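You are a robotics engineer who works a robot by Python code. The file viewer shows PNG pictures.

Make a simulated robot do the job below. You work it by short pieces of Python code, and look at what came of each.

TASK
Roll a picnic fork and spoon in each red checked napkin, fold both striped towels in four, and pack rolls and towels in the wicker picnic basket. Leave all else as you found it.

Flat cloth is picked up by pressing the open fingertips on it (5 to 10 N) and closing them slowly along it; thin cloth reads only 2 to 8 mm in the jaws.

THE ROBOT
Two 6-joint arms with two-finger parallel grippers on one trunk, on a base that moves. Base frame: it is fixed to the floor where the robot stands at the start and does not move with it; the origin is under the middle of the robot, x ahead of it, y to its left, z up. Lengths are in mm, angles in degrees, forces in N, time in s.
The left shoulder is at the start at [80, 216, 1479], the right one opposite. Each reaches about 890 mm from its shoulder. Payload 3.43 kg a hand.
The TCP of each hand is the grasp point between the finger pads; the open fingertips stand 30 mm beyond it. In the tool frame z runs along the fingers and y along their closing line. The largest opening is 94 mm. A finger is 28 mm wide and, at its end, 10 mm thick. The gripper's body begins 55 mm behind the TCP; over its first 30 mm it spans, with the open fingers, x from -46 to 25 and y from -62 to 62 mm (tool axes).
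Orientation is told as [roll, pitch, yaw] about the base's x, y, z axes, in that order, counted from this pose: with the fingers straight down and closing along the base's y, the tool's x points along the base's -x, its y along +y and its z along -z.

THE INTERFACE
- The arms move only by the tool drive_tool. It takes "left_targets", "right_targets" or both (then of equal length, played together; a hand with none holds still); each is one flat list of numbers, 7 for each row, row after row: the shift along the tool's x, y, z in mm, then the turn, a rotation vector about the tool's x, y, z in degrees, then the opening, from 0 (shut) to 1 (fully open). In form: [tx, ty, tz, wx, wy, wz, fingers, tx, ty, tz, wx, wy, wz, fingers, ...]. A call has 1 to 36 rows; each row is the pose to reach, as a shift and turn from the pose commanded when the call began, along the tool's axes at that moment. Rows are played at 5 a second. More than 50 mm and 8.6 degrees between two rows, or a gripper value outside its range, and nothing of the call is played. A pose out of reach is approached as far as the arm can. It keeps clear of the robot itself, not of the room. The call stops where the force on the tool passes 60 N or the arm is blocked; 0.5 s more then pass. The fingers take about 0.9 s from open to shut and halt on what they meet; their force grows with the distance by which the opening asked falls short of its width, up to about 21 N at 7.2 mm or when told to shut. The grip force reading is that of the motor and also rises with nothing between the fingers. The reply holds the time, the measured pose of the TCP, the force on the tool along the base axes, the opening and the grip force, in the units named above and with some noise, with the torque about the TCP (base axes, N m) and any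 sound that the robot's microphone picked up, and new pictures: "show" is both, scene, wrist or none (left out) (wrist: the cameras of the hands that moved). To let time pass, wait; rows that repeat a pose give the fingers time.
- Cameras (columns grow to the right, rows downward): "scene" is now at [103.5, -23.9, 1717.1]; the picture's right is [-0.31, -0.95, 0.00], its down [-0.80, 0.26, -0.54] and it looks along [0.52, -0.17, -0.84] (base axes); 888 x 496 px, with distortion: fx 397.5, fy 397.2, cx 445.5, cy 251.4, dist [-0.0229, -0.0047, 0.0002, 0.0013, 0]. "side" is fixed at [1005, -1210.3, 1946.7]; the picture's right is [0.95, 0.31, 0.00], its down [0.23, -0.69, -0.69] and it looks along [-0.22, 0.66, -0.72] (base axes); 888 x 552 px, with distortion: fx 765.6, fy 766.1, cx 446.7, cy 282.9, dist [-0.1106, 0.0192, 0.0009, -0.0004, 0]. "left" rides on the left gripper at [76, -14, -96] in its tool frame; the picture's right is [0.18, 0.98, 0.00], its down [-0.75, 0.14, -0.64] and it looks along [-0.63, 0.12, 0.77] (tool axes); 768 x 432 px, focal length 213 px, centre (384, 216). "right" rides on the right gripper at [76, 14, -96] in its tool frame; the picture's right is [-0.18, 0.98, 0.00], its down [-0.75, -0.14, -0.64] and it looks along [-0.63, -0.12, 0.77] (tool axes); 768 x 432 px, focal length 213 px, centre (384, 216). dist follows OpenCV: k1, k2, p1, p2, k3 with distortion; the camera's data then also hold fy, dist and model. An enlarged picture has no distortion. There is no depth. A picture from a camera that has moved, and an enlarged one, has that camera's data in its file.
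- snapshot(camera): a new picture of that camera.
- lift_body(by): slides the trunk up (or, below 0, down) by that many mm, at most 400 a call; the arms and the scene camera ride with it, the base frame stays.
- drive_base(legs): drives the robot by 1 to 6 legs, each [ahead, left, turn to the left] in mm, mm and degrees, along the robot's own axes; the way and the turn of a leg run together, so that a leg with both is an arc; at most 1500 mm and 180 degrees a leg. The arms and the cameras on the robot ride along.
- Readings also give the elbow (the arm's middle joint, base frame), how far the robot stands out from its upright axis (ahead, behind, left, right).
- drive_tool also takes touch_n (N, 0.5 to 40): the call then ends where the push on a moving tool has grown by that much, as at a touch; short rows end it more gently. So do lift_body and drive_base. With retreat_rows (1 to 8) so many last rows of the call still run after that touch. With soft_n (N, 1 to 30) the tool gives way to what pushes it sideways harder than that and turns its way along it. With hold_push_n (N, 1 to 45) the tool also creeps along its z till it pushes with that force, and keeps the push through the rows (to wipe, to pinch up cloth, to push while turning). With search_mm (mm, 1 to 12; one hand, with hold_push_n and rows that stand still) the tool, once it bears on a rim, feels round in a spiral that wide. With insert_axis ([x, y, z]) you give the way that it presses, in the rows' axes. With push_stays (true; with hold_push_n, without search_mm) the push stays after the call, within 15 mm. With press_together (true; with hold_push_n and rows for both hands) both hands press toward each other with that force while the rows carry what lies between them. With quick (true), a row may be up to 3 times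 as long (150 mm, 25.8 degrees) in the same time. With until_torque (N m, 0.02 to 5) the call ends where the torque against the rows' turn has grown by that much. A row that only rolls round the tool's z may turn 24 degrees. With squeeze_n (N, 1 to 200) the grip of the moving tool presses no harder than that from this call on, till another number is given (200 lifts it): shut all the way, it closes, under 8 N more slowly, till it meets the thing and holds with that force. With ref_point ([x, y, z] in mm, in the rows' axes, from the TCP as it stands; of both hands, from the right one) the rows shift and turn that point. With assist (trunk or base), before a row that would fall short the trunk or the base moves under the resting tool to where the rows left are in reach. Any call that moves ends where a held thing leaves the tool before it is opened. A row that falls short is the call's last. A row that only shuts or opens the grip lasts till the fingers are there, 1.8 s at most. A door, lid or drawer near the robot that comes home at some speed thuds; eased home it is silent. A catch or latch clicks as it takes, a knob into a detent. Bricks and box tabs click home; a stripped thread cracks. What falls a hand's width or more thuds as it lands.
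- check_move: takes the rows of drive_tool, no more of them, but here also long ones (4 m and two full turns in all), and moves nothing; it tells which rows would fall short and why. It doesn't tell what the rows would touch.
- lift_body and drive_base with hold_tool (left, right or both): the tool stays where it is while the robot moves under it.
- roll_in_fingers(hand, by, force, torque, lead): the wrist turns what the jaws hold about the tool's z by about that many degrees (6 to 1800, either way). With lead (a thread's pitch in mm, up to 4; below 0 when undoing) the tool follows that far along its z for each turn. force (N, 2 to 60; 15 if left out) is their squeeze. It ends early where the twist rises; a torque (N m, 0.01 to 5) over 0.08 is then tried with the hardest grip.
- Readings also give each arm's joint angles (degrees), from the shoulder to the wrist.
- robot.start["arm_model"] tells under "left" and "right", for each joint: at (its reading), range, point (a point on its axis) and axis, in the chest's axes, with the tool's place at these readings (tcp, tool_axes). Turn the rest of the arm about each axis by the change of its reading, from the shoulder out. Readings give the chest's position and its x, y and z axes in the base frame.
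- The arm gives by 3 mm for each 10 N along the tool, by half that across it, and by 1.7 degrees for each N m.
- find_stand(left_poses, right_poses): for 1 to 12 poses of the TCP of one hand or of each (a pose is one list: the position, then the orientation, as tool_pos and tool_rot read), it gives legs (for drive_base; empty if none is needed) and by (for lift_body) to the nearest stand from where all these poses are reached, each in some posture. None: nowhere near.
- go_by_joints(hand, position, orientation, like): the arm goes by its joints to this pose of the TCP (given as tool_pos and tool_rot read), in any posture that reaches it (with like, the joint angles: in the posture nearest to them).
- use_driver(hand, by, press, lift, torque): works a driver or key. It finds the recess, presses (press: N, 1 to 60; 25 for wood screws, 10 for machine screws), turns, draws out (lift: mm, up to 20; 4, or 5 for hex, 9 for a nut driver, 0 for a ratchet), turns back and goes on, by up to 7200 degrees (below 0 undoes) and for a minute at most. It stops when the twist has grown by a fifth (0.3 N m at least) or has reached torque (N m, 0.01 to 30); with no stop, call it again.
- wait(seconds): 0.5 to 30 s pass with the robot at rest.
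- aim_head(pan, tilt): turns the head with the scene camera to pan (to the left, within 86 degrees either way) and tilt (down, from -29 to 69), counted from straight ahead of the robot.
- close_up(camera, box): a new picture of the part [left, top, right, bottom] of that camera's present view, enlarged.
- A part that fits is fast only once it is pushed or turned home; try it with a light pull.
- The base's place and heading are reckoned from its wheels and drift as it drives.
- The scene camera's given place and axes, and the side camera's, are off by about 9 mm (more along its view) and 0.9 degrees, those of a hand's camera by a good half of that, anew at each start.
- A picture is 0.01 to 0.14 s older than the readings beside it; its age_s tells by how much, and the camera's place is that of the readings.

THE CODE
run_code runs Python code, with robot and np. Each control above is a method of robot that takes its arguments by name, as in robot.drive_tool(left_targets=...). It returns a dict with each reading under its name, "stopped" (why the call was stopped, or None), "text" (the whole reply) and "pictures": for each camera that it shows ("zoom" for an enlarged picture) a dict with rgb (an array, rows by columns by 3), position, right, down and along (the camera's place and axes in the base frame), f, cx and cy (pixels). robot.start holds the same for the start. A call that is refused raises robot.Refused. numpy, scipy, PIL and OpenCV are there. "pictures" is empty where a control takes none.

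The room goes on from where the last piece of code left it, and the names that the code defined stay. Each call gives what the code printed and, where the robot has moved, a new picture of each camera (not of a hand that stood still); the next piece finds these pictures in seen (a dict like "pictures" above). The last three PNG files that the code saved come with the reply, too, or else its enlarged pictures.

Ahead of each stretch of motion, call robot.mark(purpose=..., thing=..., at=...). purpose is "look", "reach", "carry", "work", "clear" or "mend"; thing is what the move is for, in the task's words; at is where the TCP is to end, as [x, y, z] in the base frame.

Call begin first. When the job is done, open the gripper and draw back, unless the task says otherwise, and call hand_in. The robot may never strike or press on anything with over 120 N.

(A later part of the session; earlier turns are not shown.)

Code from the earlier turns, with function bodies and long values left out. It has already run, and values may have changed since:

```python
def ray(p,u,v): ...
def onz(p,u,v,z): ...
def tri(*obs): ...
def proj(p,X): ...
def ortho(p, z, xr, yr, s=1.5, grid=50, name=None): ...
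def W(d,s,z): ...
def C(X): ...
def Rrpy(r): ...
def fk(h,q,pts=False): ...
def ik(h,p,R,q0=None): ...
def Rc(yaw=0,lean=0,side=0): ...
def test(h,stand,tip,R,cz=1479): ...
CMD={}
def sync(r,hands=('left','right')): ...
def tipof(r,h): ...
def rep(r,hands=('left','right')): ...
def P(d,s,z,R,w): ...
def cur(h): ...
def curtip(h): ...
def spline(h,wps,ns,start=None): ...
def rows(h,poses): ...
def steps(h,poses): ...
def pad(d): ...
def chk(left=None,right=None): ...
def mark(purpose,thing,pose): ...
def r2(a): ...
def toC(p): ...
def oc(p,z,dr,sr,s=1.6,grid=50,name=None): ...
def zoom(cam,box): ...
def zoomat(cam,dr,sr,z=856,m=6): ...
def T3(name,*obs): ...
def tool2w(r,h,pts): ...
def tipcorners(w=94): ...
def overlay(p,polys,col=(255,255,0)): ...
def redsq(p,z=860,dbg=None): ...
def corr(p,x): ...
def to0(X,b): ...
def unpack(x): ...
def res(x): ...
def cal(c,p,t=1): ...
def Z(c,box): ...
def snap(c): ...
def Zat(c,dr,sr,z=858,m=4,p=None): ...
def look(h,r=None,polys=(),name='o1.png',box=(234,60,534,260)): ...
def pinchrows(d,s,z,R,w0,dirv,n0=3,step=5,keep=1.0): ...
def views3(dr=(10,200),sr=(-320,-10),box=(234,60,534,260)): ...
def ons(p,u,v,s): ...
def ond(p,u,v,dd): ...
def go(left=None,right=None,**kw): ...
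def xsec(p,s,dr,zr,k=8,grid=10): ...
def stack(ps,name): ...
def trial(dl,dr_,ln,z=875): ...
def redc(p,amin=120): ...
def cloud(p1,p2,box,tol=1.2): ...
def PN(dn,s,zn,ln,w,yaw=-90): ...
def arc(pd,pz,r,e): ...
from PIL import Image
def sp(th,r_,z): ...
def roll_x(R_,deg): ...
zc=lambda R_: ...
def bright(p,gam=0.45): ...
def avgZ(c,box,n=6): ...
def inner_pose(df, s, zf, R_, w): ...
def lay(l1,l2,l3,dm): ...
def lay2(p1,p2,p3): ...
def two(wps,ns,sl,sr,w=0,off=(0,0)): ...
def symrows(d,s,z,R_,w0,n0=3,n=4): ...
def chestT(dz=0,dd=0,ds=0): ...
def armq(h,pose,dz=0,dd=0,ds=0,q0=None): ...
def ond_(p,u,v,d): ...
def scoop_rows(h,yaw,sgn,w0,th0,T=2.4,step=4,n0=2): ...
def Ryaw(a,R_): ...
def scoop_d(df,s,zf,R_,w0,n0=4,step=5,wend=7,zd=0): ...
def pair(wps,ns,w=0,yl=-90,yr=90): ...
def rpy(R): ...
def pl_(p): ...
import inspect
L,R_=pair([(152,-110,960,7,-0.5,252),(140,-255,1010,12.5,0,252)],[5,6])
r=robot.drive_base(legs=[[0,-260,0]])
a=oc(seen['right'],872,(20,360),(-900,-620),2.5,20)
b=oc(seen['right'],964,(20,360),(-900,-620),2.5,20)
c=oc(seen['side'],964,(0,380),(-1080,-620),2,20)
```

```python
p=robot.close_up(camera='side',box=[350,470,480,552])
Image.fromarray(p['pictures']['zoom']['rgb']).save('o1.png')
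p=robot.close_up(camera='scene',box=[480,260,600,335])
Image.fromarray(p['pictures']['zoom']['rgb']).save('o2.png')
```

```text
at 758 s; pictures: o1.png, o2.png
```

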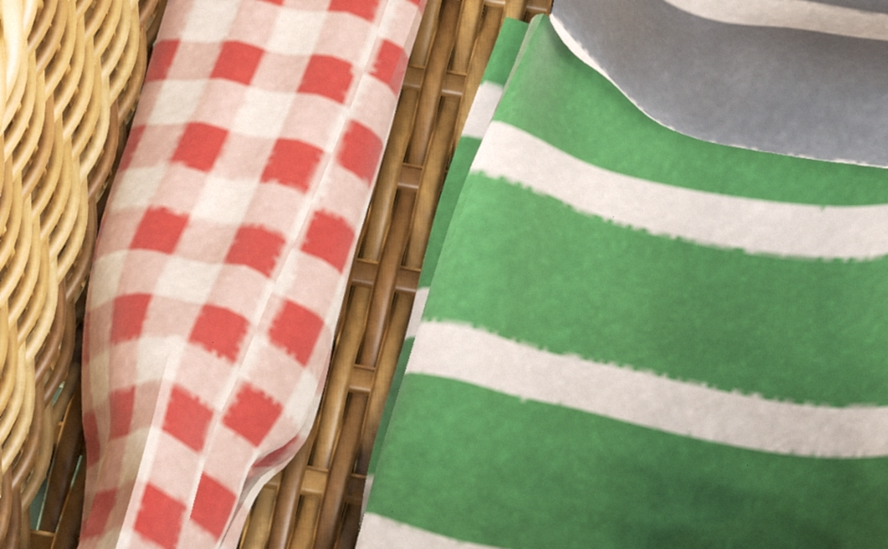

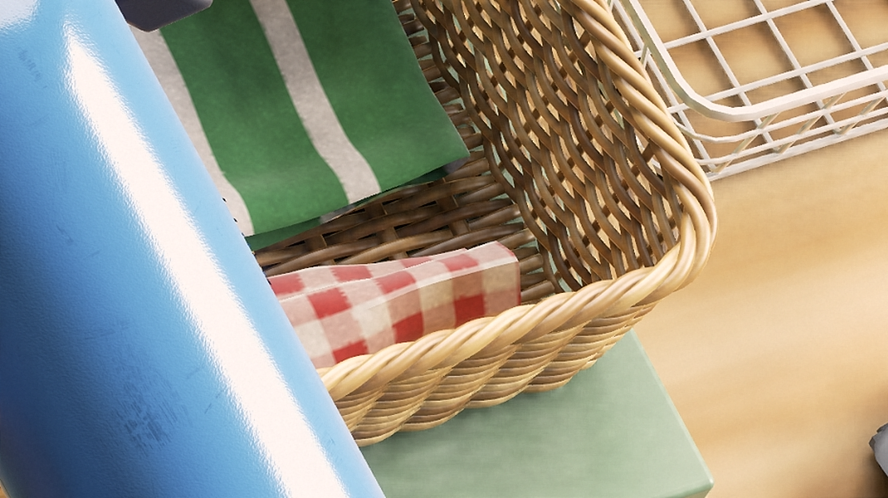

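```python
p=robot.close_up(camera='side',box=[390,250,530,370])
Image.fromarray(p['pictures']['zoom']['rgb']).save('o1.png')
p=robot.close_up(camera='scene',box=[315,265,445,340])
Image.fromarray(p['pictures']['zoom']['rgb']).save('o2.png')
```

```text
at 758 s; pictures: o1.png, o2.png
```

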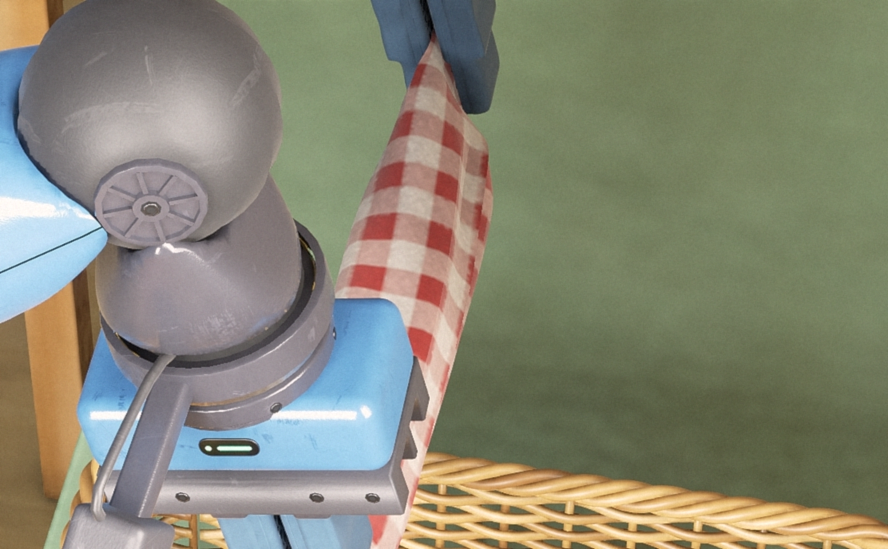

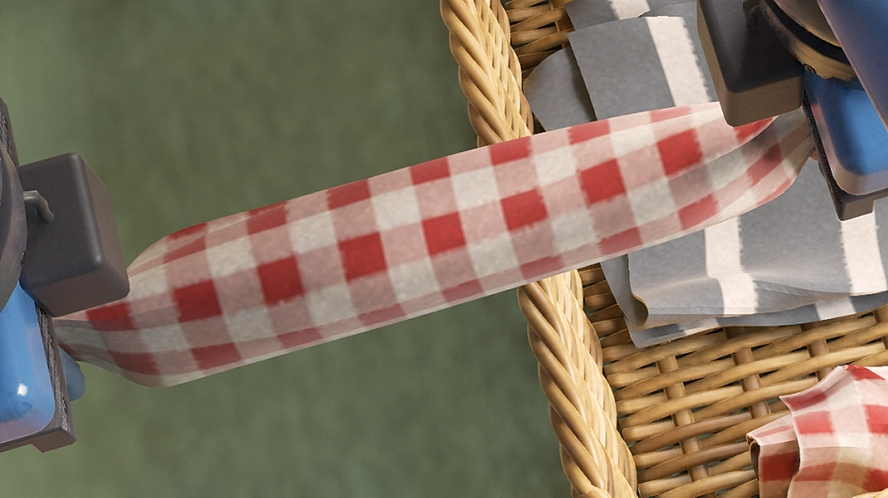

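```python
sp=251.5
L,R_=pair([(142,-575,1011,12.5,0,sp),(143,-702,1005,12,0,sp),(144,-725,962,6,0,sp),(144,-726,918,1,0,sp)],[3,5,3,3])
c=chk(L,R_)
if 'fall short' not in c['text'] and 'every row is in reach' in c['text']:
    r=go(L,R_)
```

```text
{'left': (14, (np.float64(29.8), np.float64(2.0))), 'right': (14, (np.float64(29.7), np.float64(2.0)))} every row is in reach
t 761.7 stopped None
  left tip [ 143.8 -726.4  918.5] rot [1.2, 0.0, -82.1] F [0.0, -1.9, -2.0] w 7.8 g 13.5 q [-38.2, 23.5, 0.0, 71.7, -0.7, -94.3, -52.4]
  right tip [ 144.  -977.6  918.3] rot [-1.2, 0.3, 97.9] F [0.0, -0.2, -1.2] w 7.5 g 8.9 q [18.1, 8.5, 0.0, 93.1, 0.1, -100.3, -107.4]
at 762 s; pictures: scene, right, left, side
```

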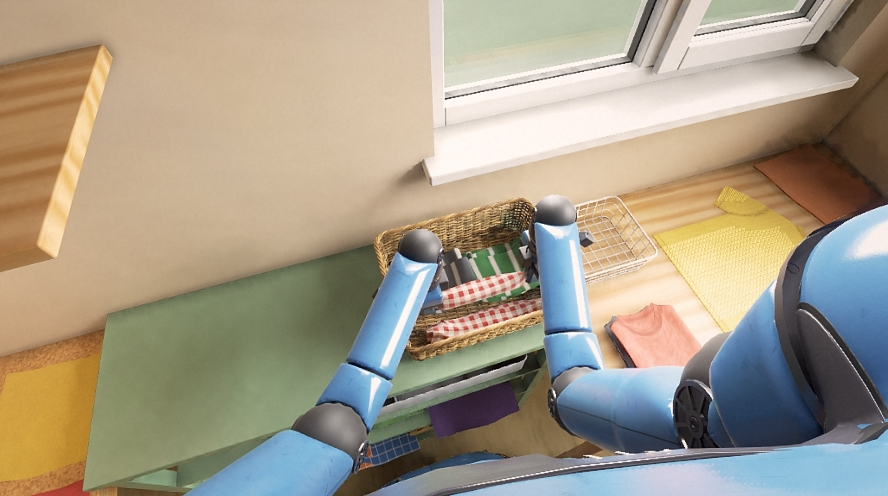

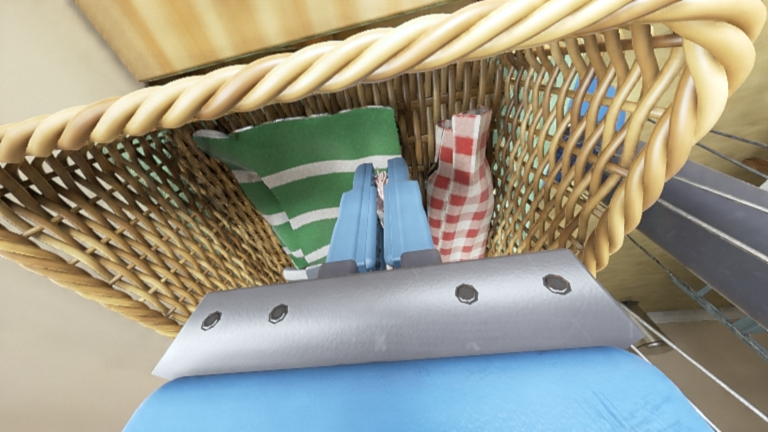

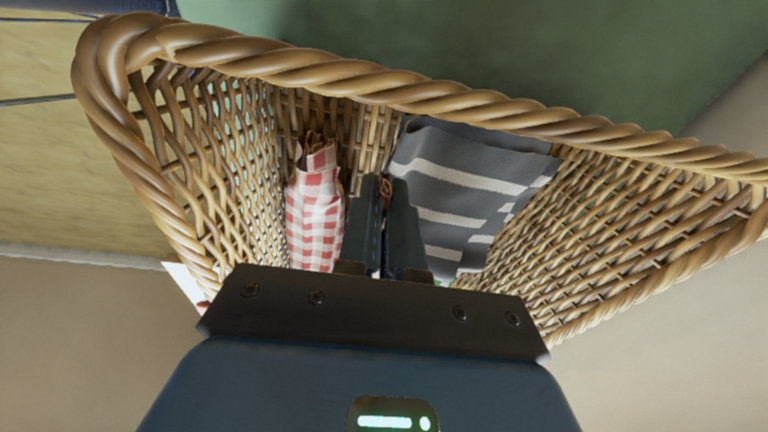

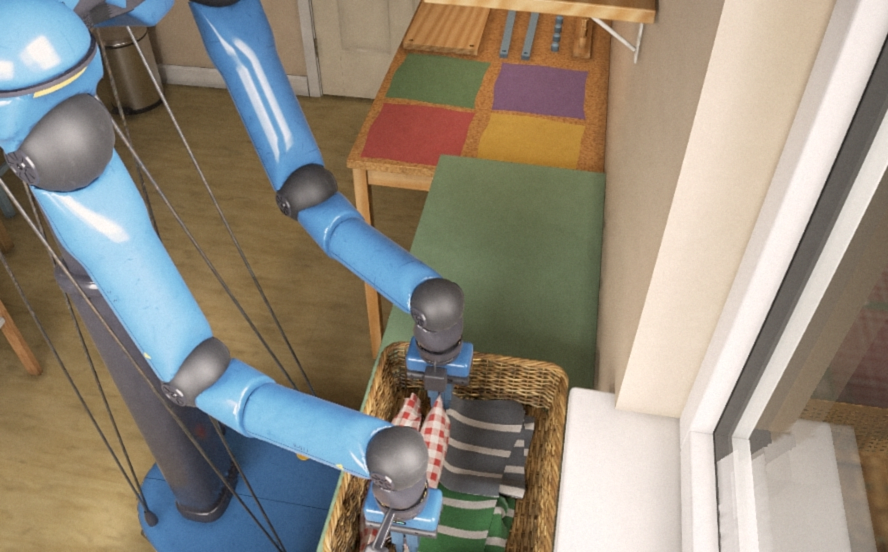

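```python
a=oc(seen['left'],880,(40,260),(-820,-660),4,20)
b=oc(seen['right'],880,(40,260),(-1040,-880),4,20)
Image.fromarray(np.hstack([a,b])).save('o1.png')
p=robot.close_up(camera='scene',box=[405,235,555,350])
Image.fromarray(p['pictures']['zoom']['rgb']).save('o2.png')
p=robot.close_up(camera='side',box=[370,385,530,505])
Image.fromarray(p['pictures']['zoom']['rgb']).save('o3.png')
```

```text
at 762 s; pictures: o1.png, o2.png, o3.png
```

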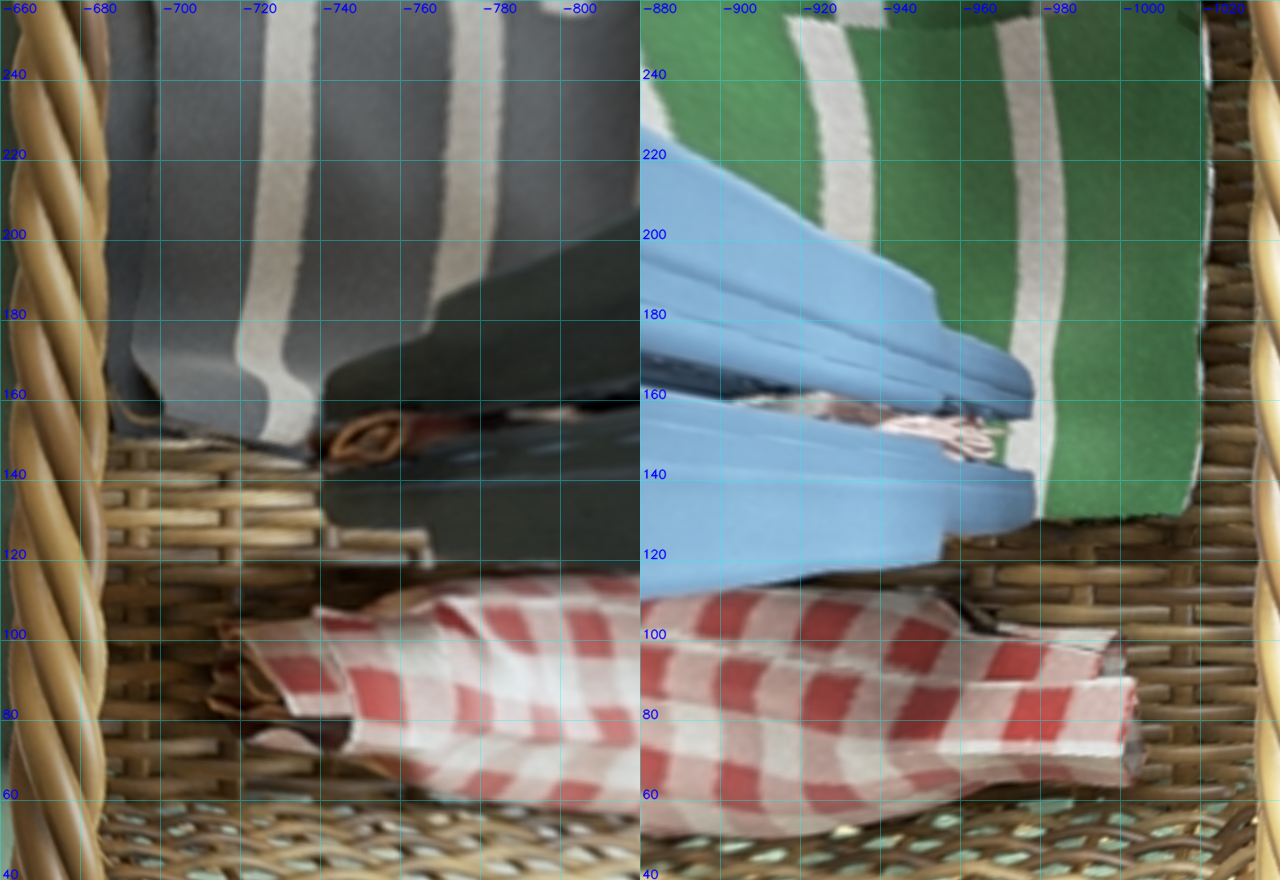

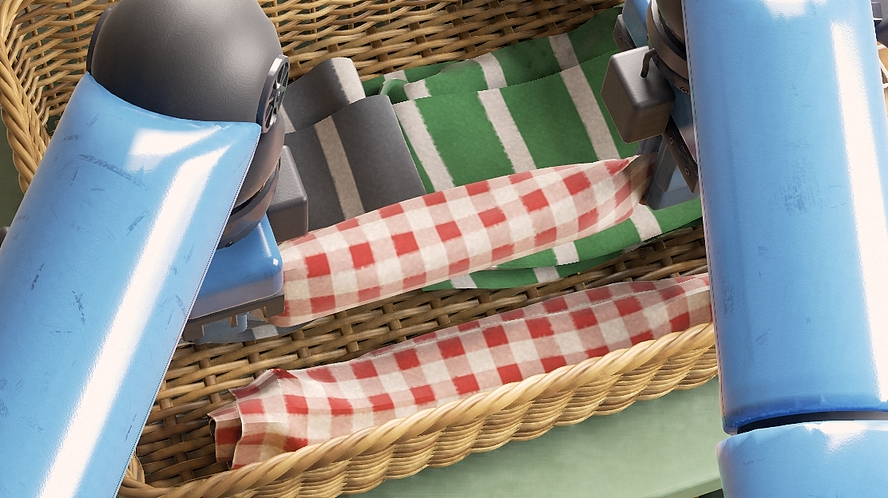

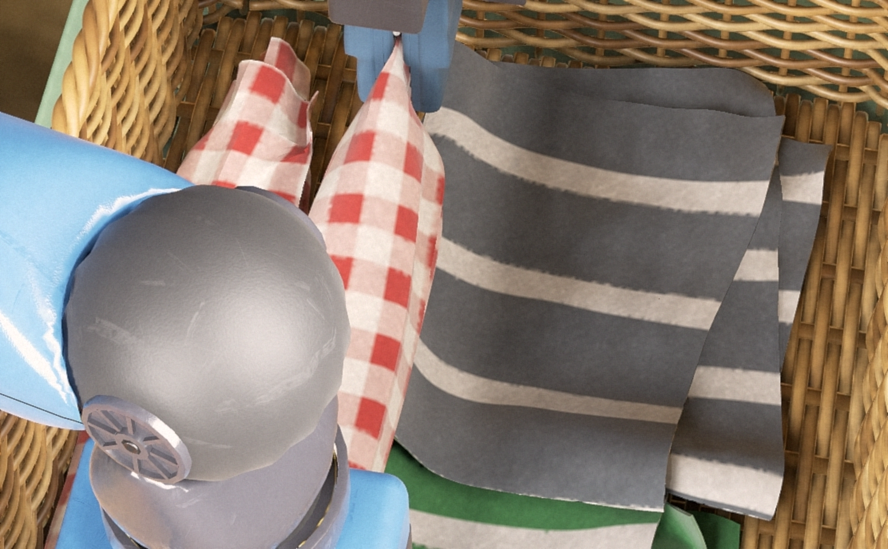

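```python
L,R_=pair([(142.5,-726.5,900,0.5,0,251),(142,-727,887,0,0,250.5)],[3,3])
c=chk(L,R_)
if 'fall short' not in c['text'] and 'every row is in reach' in c['text']:
    r=go(L,R_,touch_n=6)
    CMD['left'][2]=CMD['right'][2]=0
p=robot.close_up(camera='scene',box=[405,235,555,350])
Image.fromarray(p['pictures']['zoom']['rgb']).save('o2.png')
p=robot.close_up(camera='side',box=[370,385,530,505])
Image.fromarray(p['pictures']['zoom']['rgb']).save('o3.png')
```

```text
{'left': (6, (np.float64(6.6), np.float64(0.2))), 'right': (6, (np.float64(6.6), np.float64(0.2)))} every row is in reach
t 764.6 stopped None
  left tip [ 142.  -728.3  886.9] rot [0.0, -0.1, -82.1] F [0.2, -0.6, -0.1] w 7.8 g 13.8 q [-38.1, 24.6, 0.0, 64.4, 0.0, -88.9, -52.4]
  right tip [ 141.5 -977.4  887.3] rot [-0.2, 0.0, 97.9] F [0.0, -0.7, -2.4] w 7.5 g 8.6 q [18.2, 8.6, 0.0, 87.4, 0.1, -95.8, -107.5]
at 765 s; pictures: scene, right, left, side, o2.png, o3.png
```

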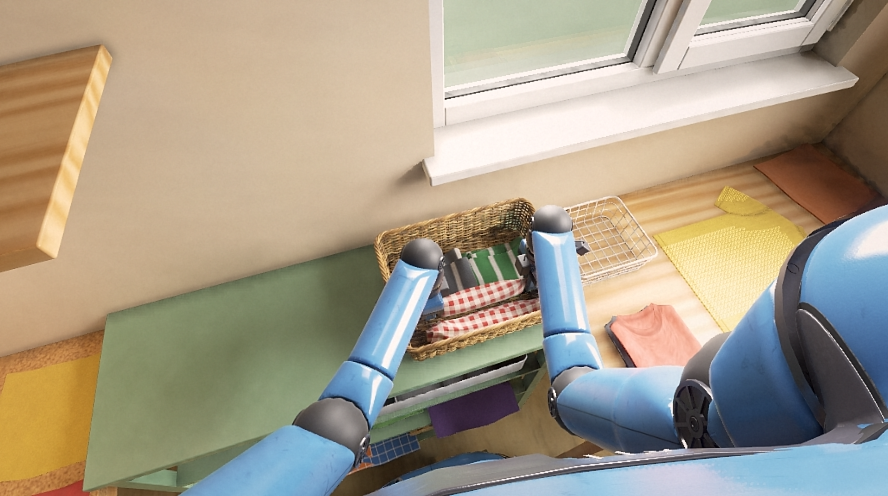

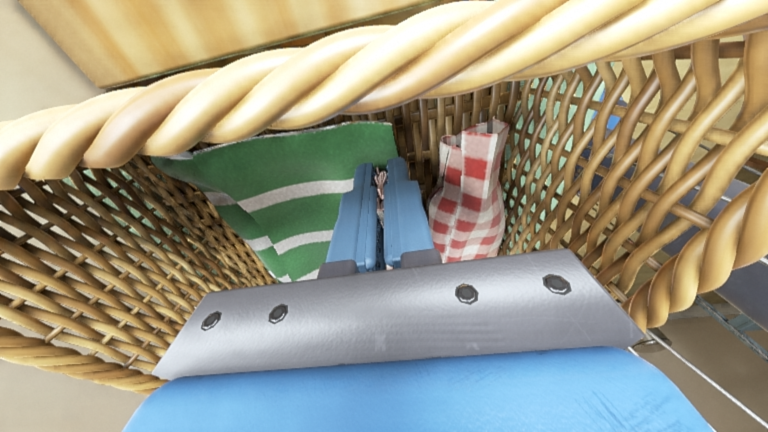

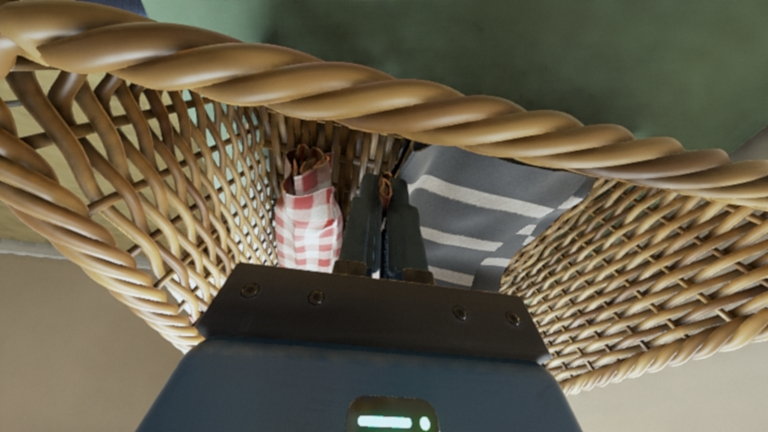

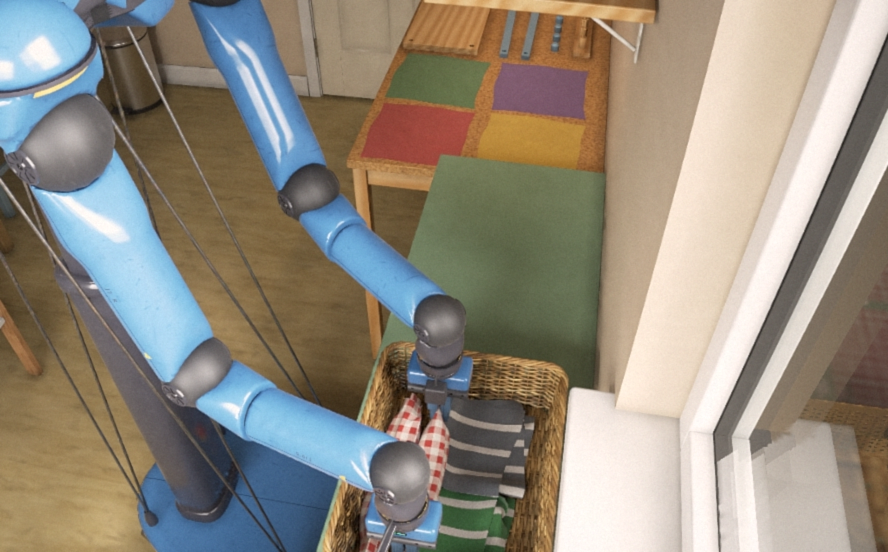

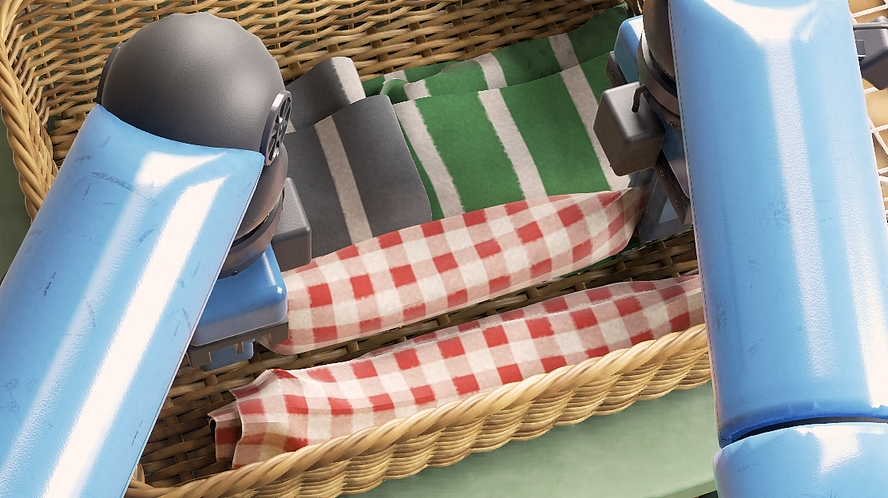

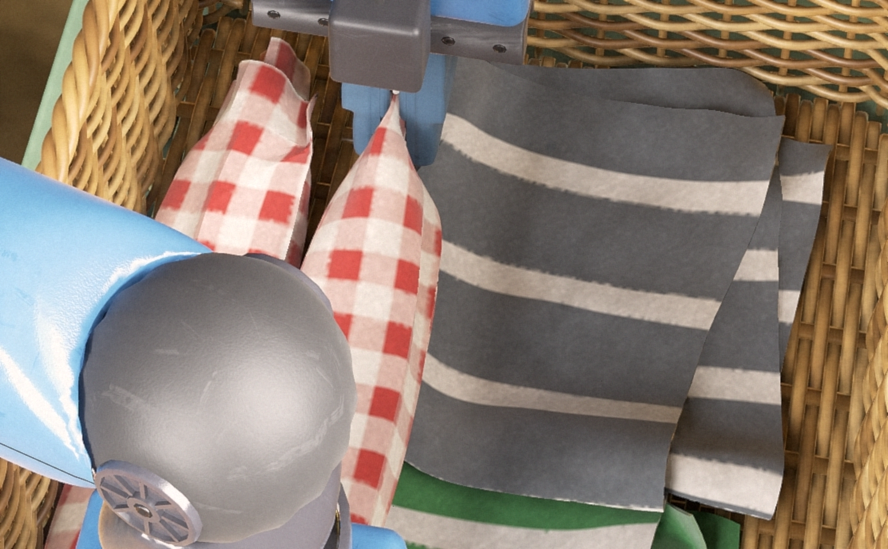

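```python
mark('clear','roll 1 in the wicker basket',P(120,-728,1005,Rc(-90,12),40))
def two(d,s,z,ln,sp,w): return P(d,s,z,Rc(-90,ln),w),P(d,s-sp,z,Rc(90,ln),w)
wp=[two(141.5,-728,886,0,250,18),two(141,-727.5,887,0,251,27),two(141,-726,902,0,254,30),two(141,-725,935,2,256,32)]
L=spline('left',[a for a,b in wp],[3,2,2,3]);R_=spline('right',[b for a,b in wp],[3,2,2,3])
c=chk(L,R_)
if 'fall short' not in c['text'] and 'every row is in reach' in c['text']:
    r=go(L,R_)
p=robot.close_up(camera='scene',box=[405,235,555,350])
Image.fromarray(p['pictures']['zoom']['rgb']).save('o2.png')
p=robot.close_up(camera='side',box=[370,385,530,505])
Image.fromarray(p['pictures']['zoom']['rgb']).save('o3.png')
```

```text
{'left': (10, (np.float64(12.4), np.float64(0.7))), 'right': (10, (np.float64(12.4), np.float64(0.7)))} every row is in reach
t 768.2 stopped None
  left tip [ 140.8 -724.6  935. ] rot [2.2, 0.2, -82.5] F [0.4, 0.5, -1.9] w 32.9 g 0.1 q [-38.6, 22.4, 0.0, 76.4, -1.5, -97.2, -52.6]
  right tip [ 141.1 -981.6  934.5] rot [-1.7, -0.1, 97.9] F [-0.2, 0.6, -3.0] w 32.8 g 0.1 q [19.0, 8.3, 0.0, 96.3, 0.7, -103.0, -108.3]
at 768 s; pictures: scene, right, left, side, o2.png, o3.png
```

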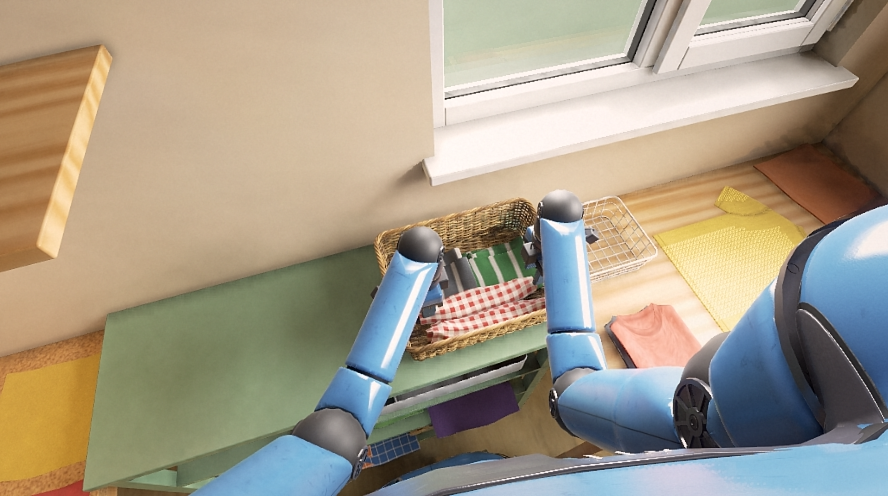

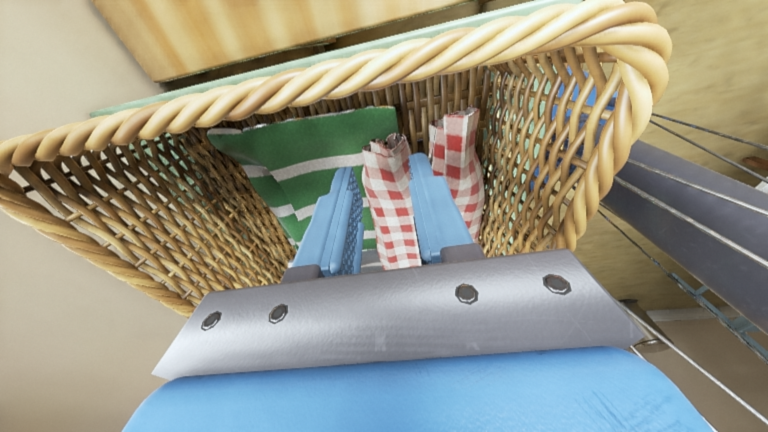

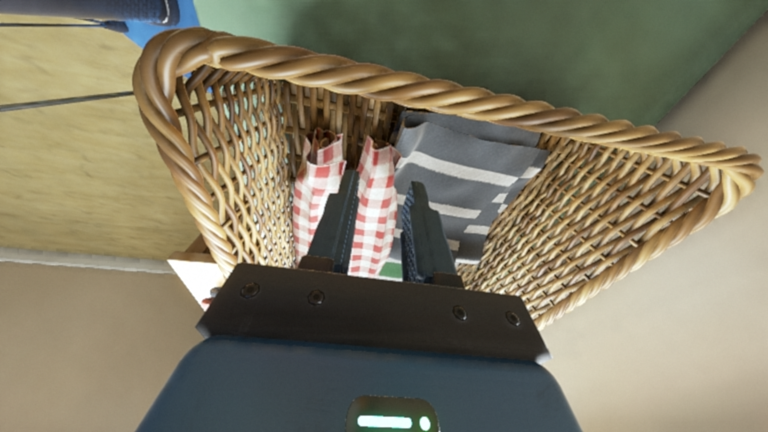

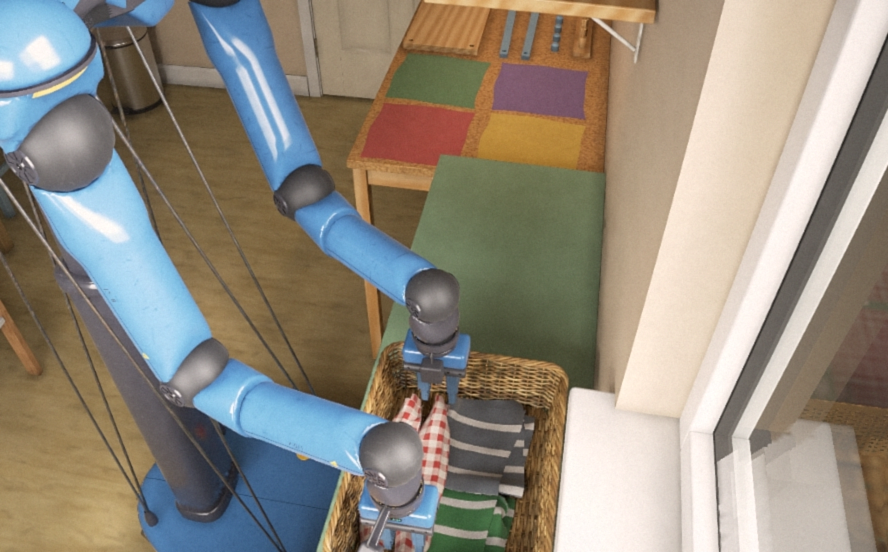

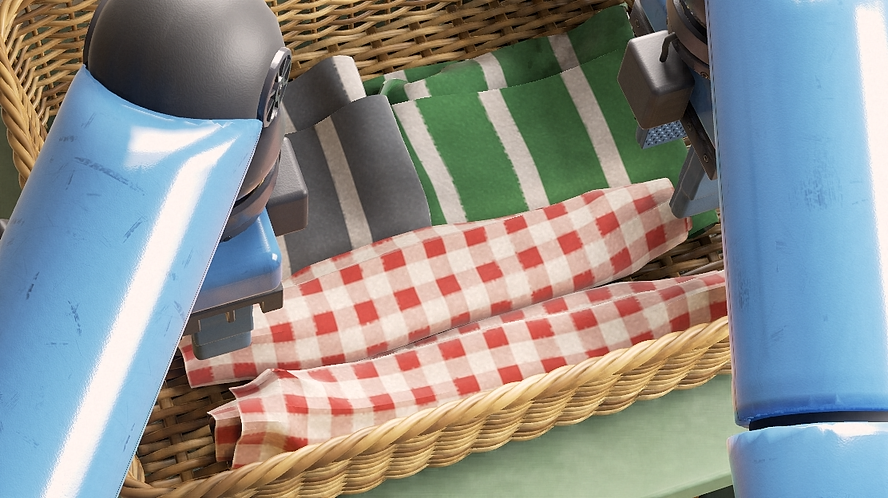

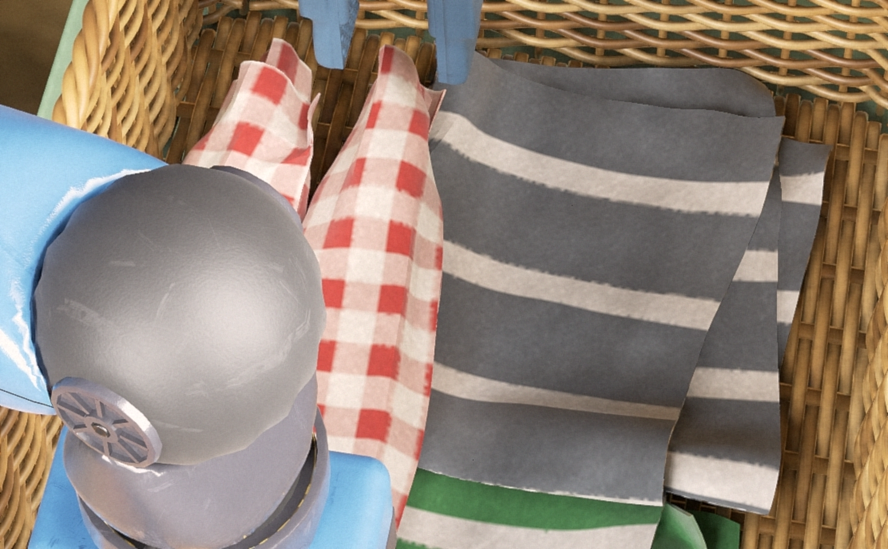

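```python
eL=P(60,-480,1060,Rc(-90,28),94);eR=P(10,-1060,1075,Rc(90,30),94)
mark('clear','wicker basket',eL)
L=spline('left',[P(140,-724,1002,Rc(-90,12),50),P(115,-640,1035,Rc(-90,20),80),eL],[3,3,5])
R_=spline('right',[P(139,-981,1002,Rc(90,12),50),P(95,-1005,1045,Rc(90,21),80),eR],[3,3,5])
c=chk(L,R_)
print(c['text'])
```

```text
{'left': (11, (np.float64(37.6), np.float64(3.3))), 'right': (11, (np.float64(25.6), np.float64(3.3)))} every row is in reach
every row is in reach
at 768 s; pictures: scene, side
```

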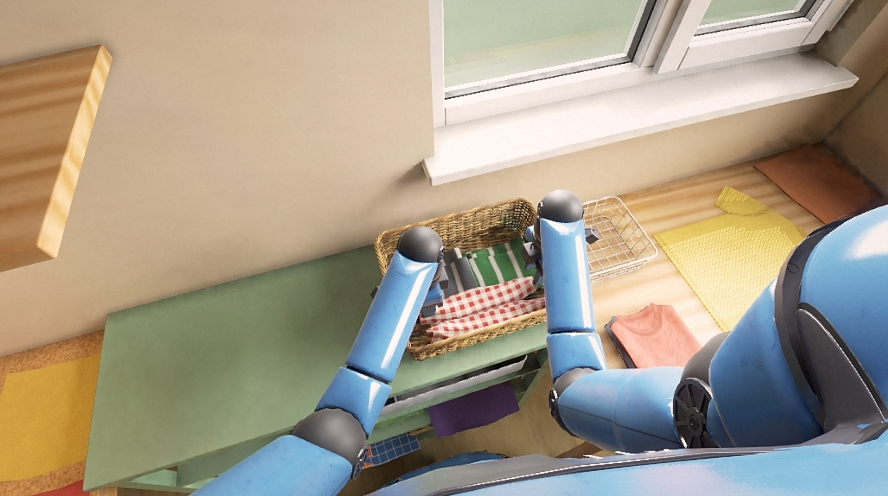

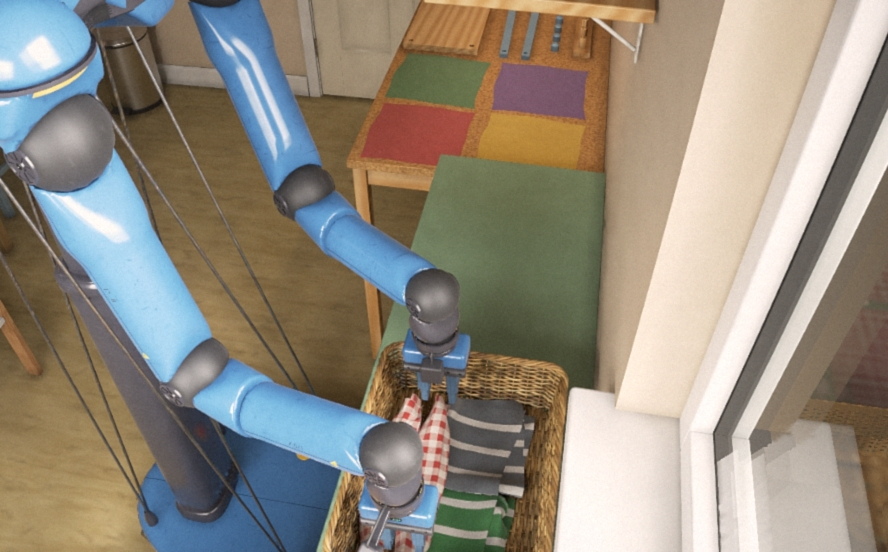

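```python
a=robot.close_up(camera='left',box=[270,100,430,210])['pictures']['zoom']['rgb']
b=robot.close_up(camera='right',box=[340,90,500,200])['pictures']['zoom']['rgb']
h=min(a.shape[0],b.shape[0])
Image.fromarray(np.hstack([a[:h],b[:h]])).save('o1.png')
r=go(L,R_)
p=robot.close_up(camera='scene',box=[365,190,595,365])
Image.fromarray(p['pictures']['zoom']['rgb']).save('o2.png')
p=robot.close_up(camera='side',box=[300,335,600,552])
Image.fromarray(p['pictures']['zoom']['rgb']).save('o3.png')
```

```text
t 771.5 stopped None
  left tip [  59.7 -480.  1061.5] rot [28.0, 0.2, -82.1] F [-1.1, -0.3, -1.2] w 94.0 g 0.1 q [-16.3, -16.7, 0.0, 141.0, -7.5, -97.1, -77.1]
  right tip [    9.5 -1060.3  1075.8] rot [-29.5, -0.1, 97.8] F [-0.5, -1.1, 0.3] w 93.9 g 0.1 q [55.5, -9.2, 0.0, 136.9, 25.1, -108.0, -132.7]
at 772 s; pictures: scene, right, left, side, o1.png, o2.png, o3.png
```

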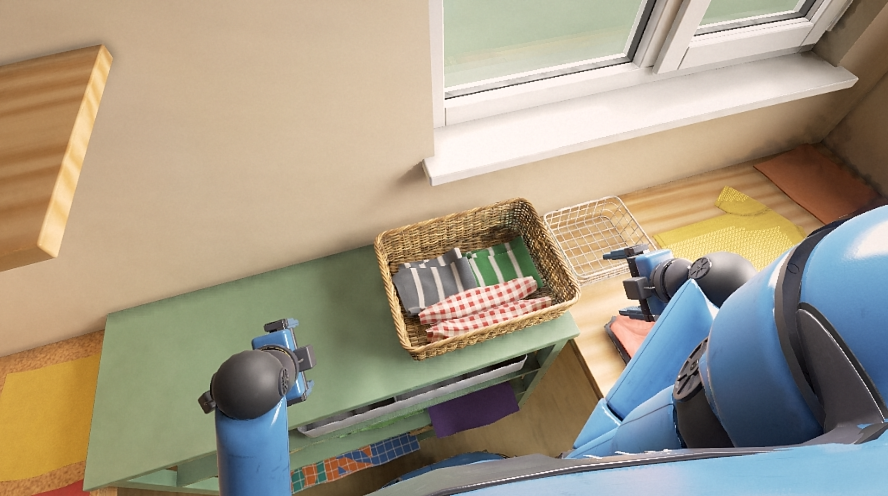

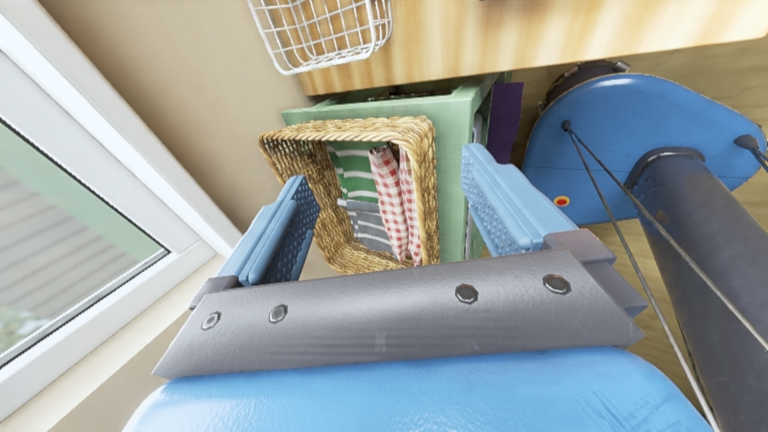

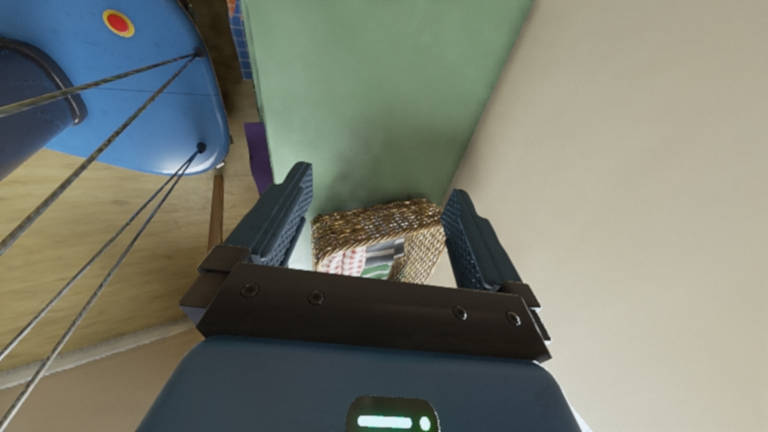

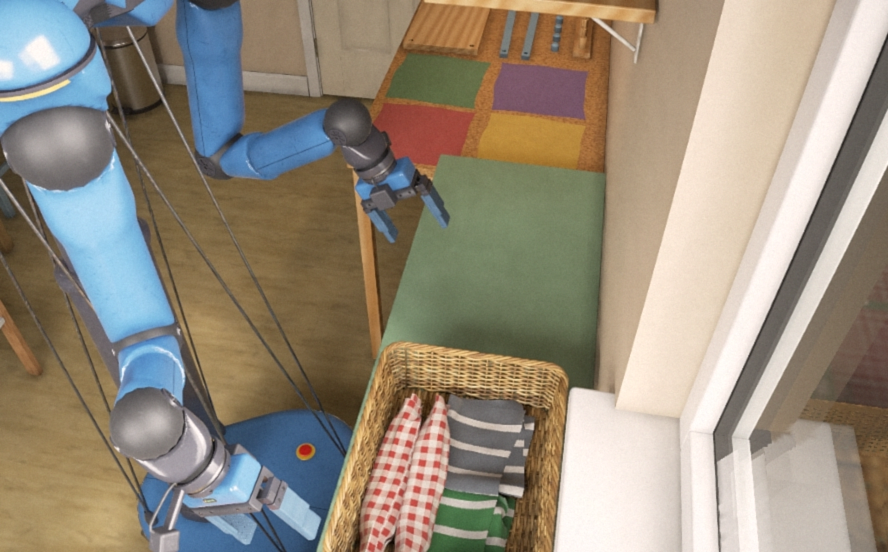

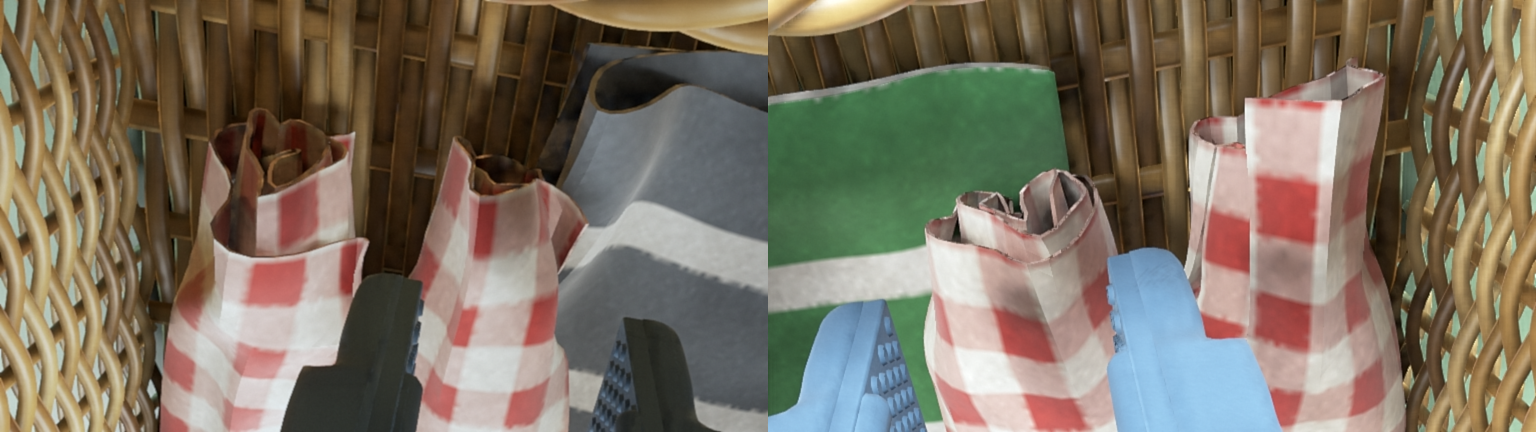

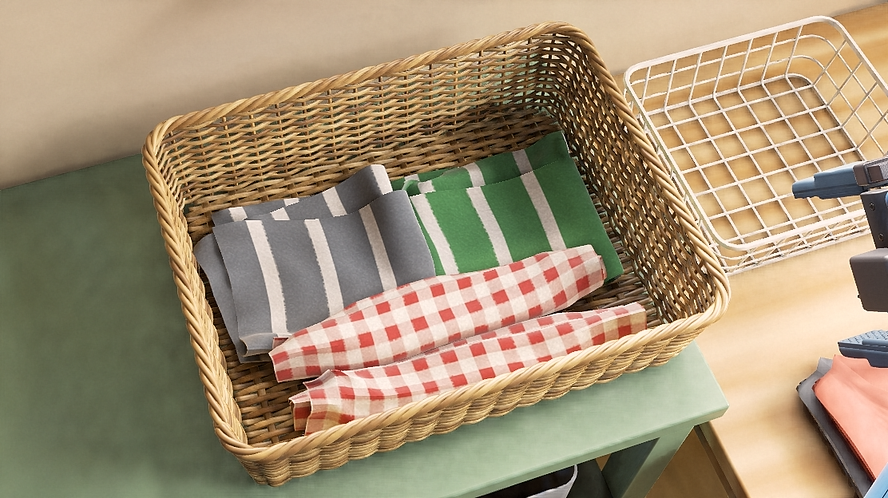

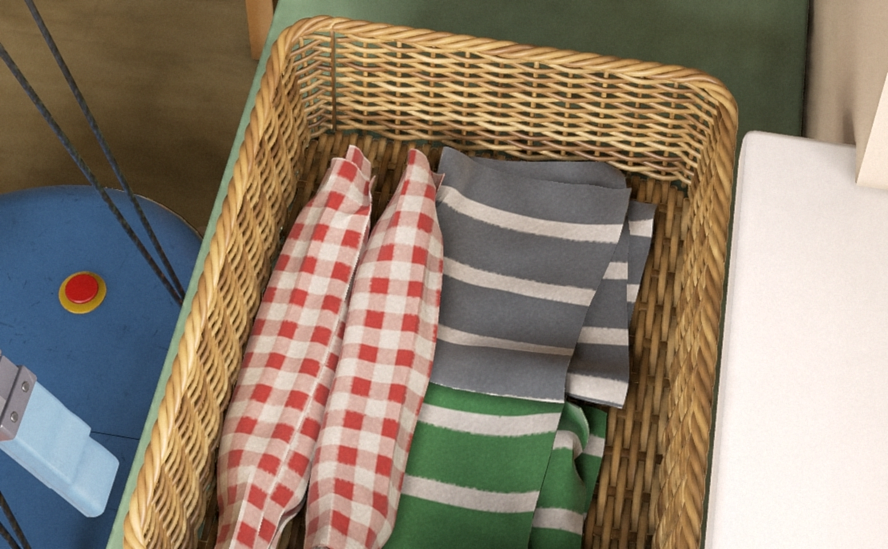

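```python
s0=robot.start['pictures']
print(s0.keys())
now=robot.snapshot(camera='side')['pictures']['side']
Image.fromarray(np.vstack([s0['side']['rgb'],now['rgb']])).save('o1.png')
a=oc(s0['scene'],862,(-20,400),(-1100,100),1.2,50)
Image.fromarray(a).save('o2.png')
z=robot.close_up(camera='scene',box=[380,215,570,345])['pictures']['zoom']
Image.fromarray(oc(z,882,(30,340),(-1060,-650),3,20)).save('o3.png')
```

```text
dict_keys(['scene', 'right', 'left', 'side'])
at 772 s; pictures: o1.png, o2.png, o3.png
```

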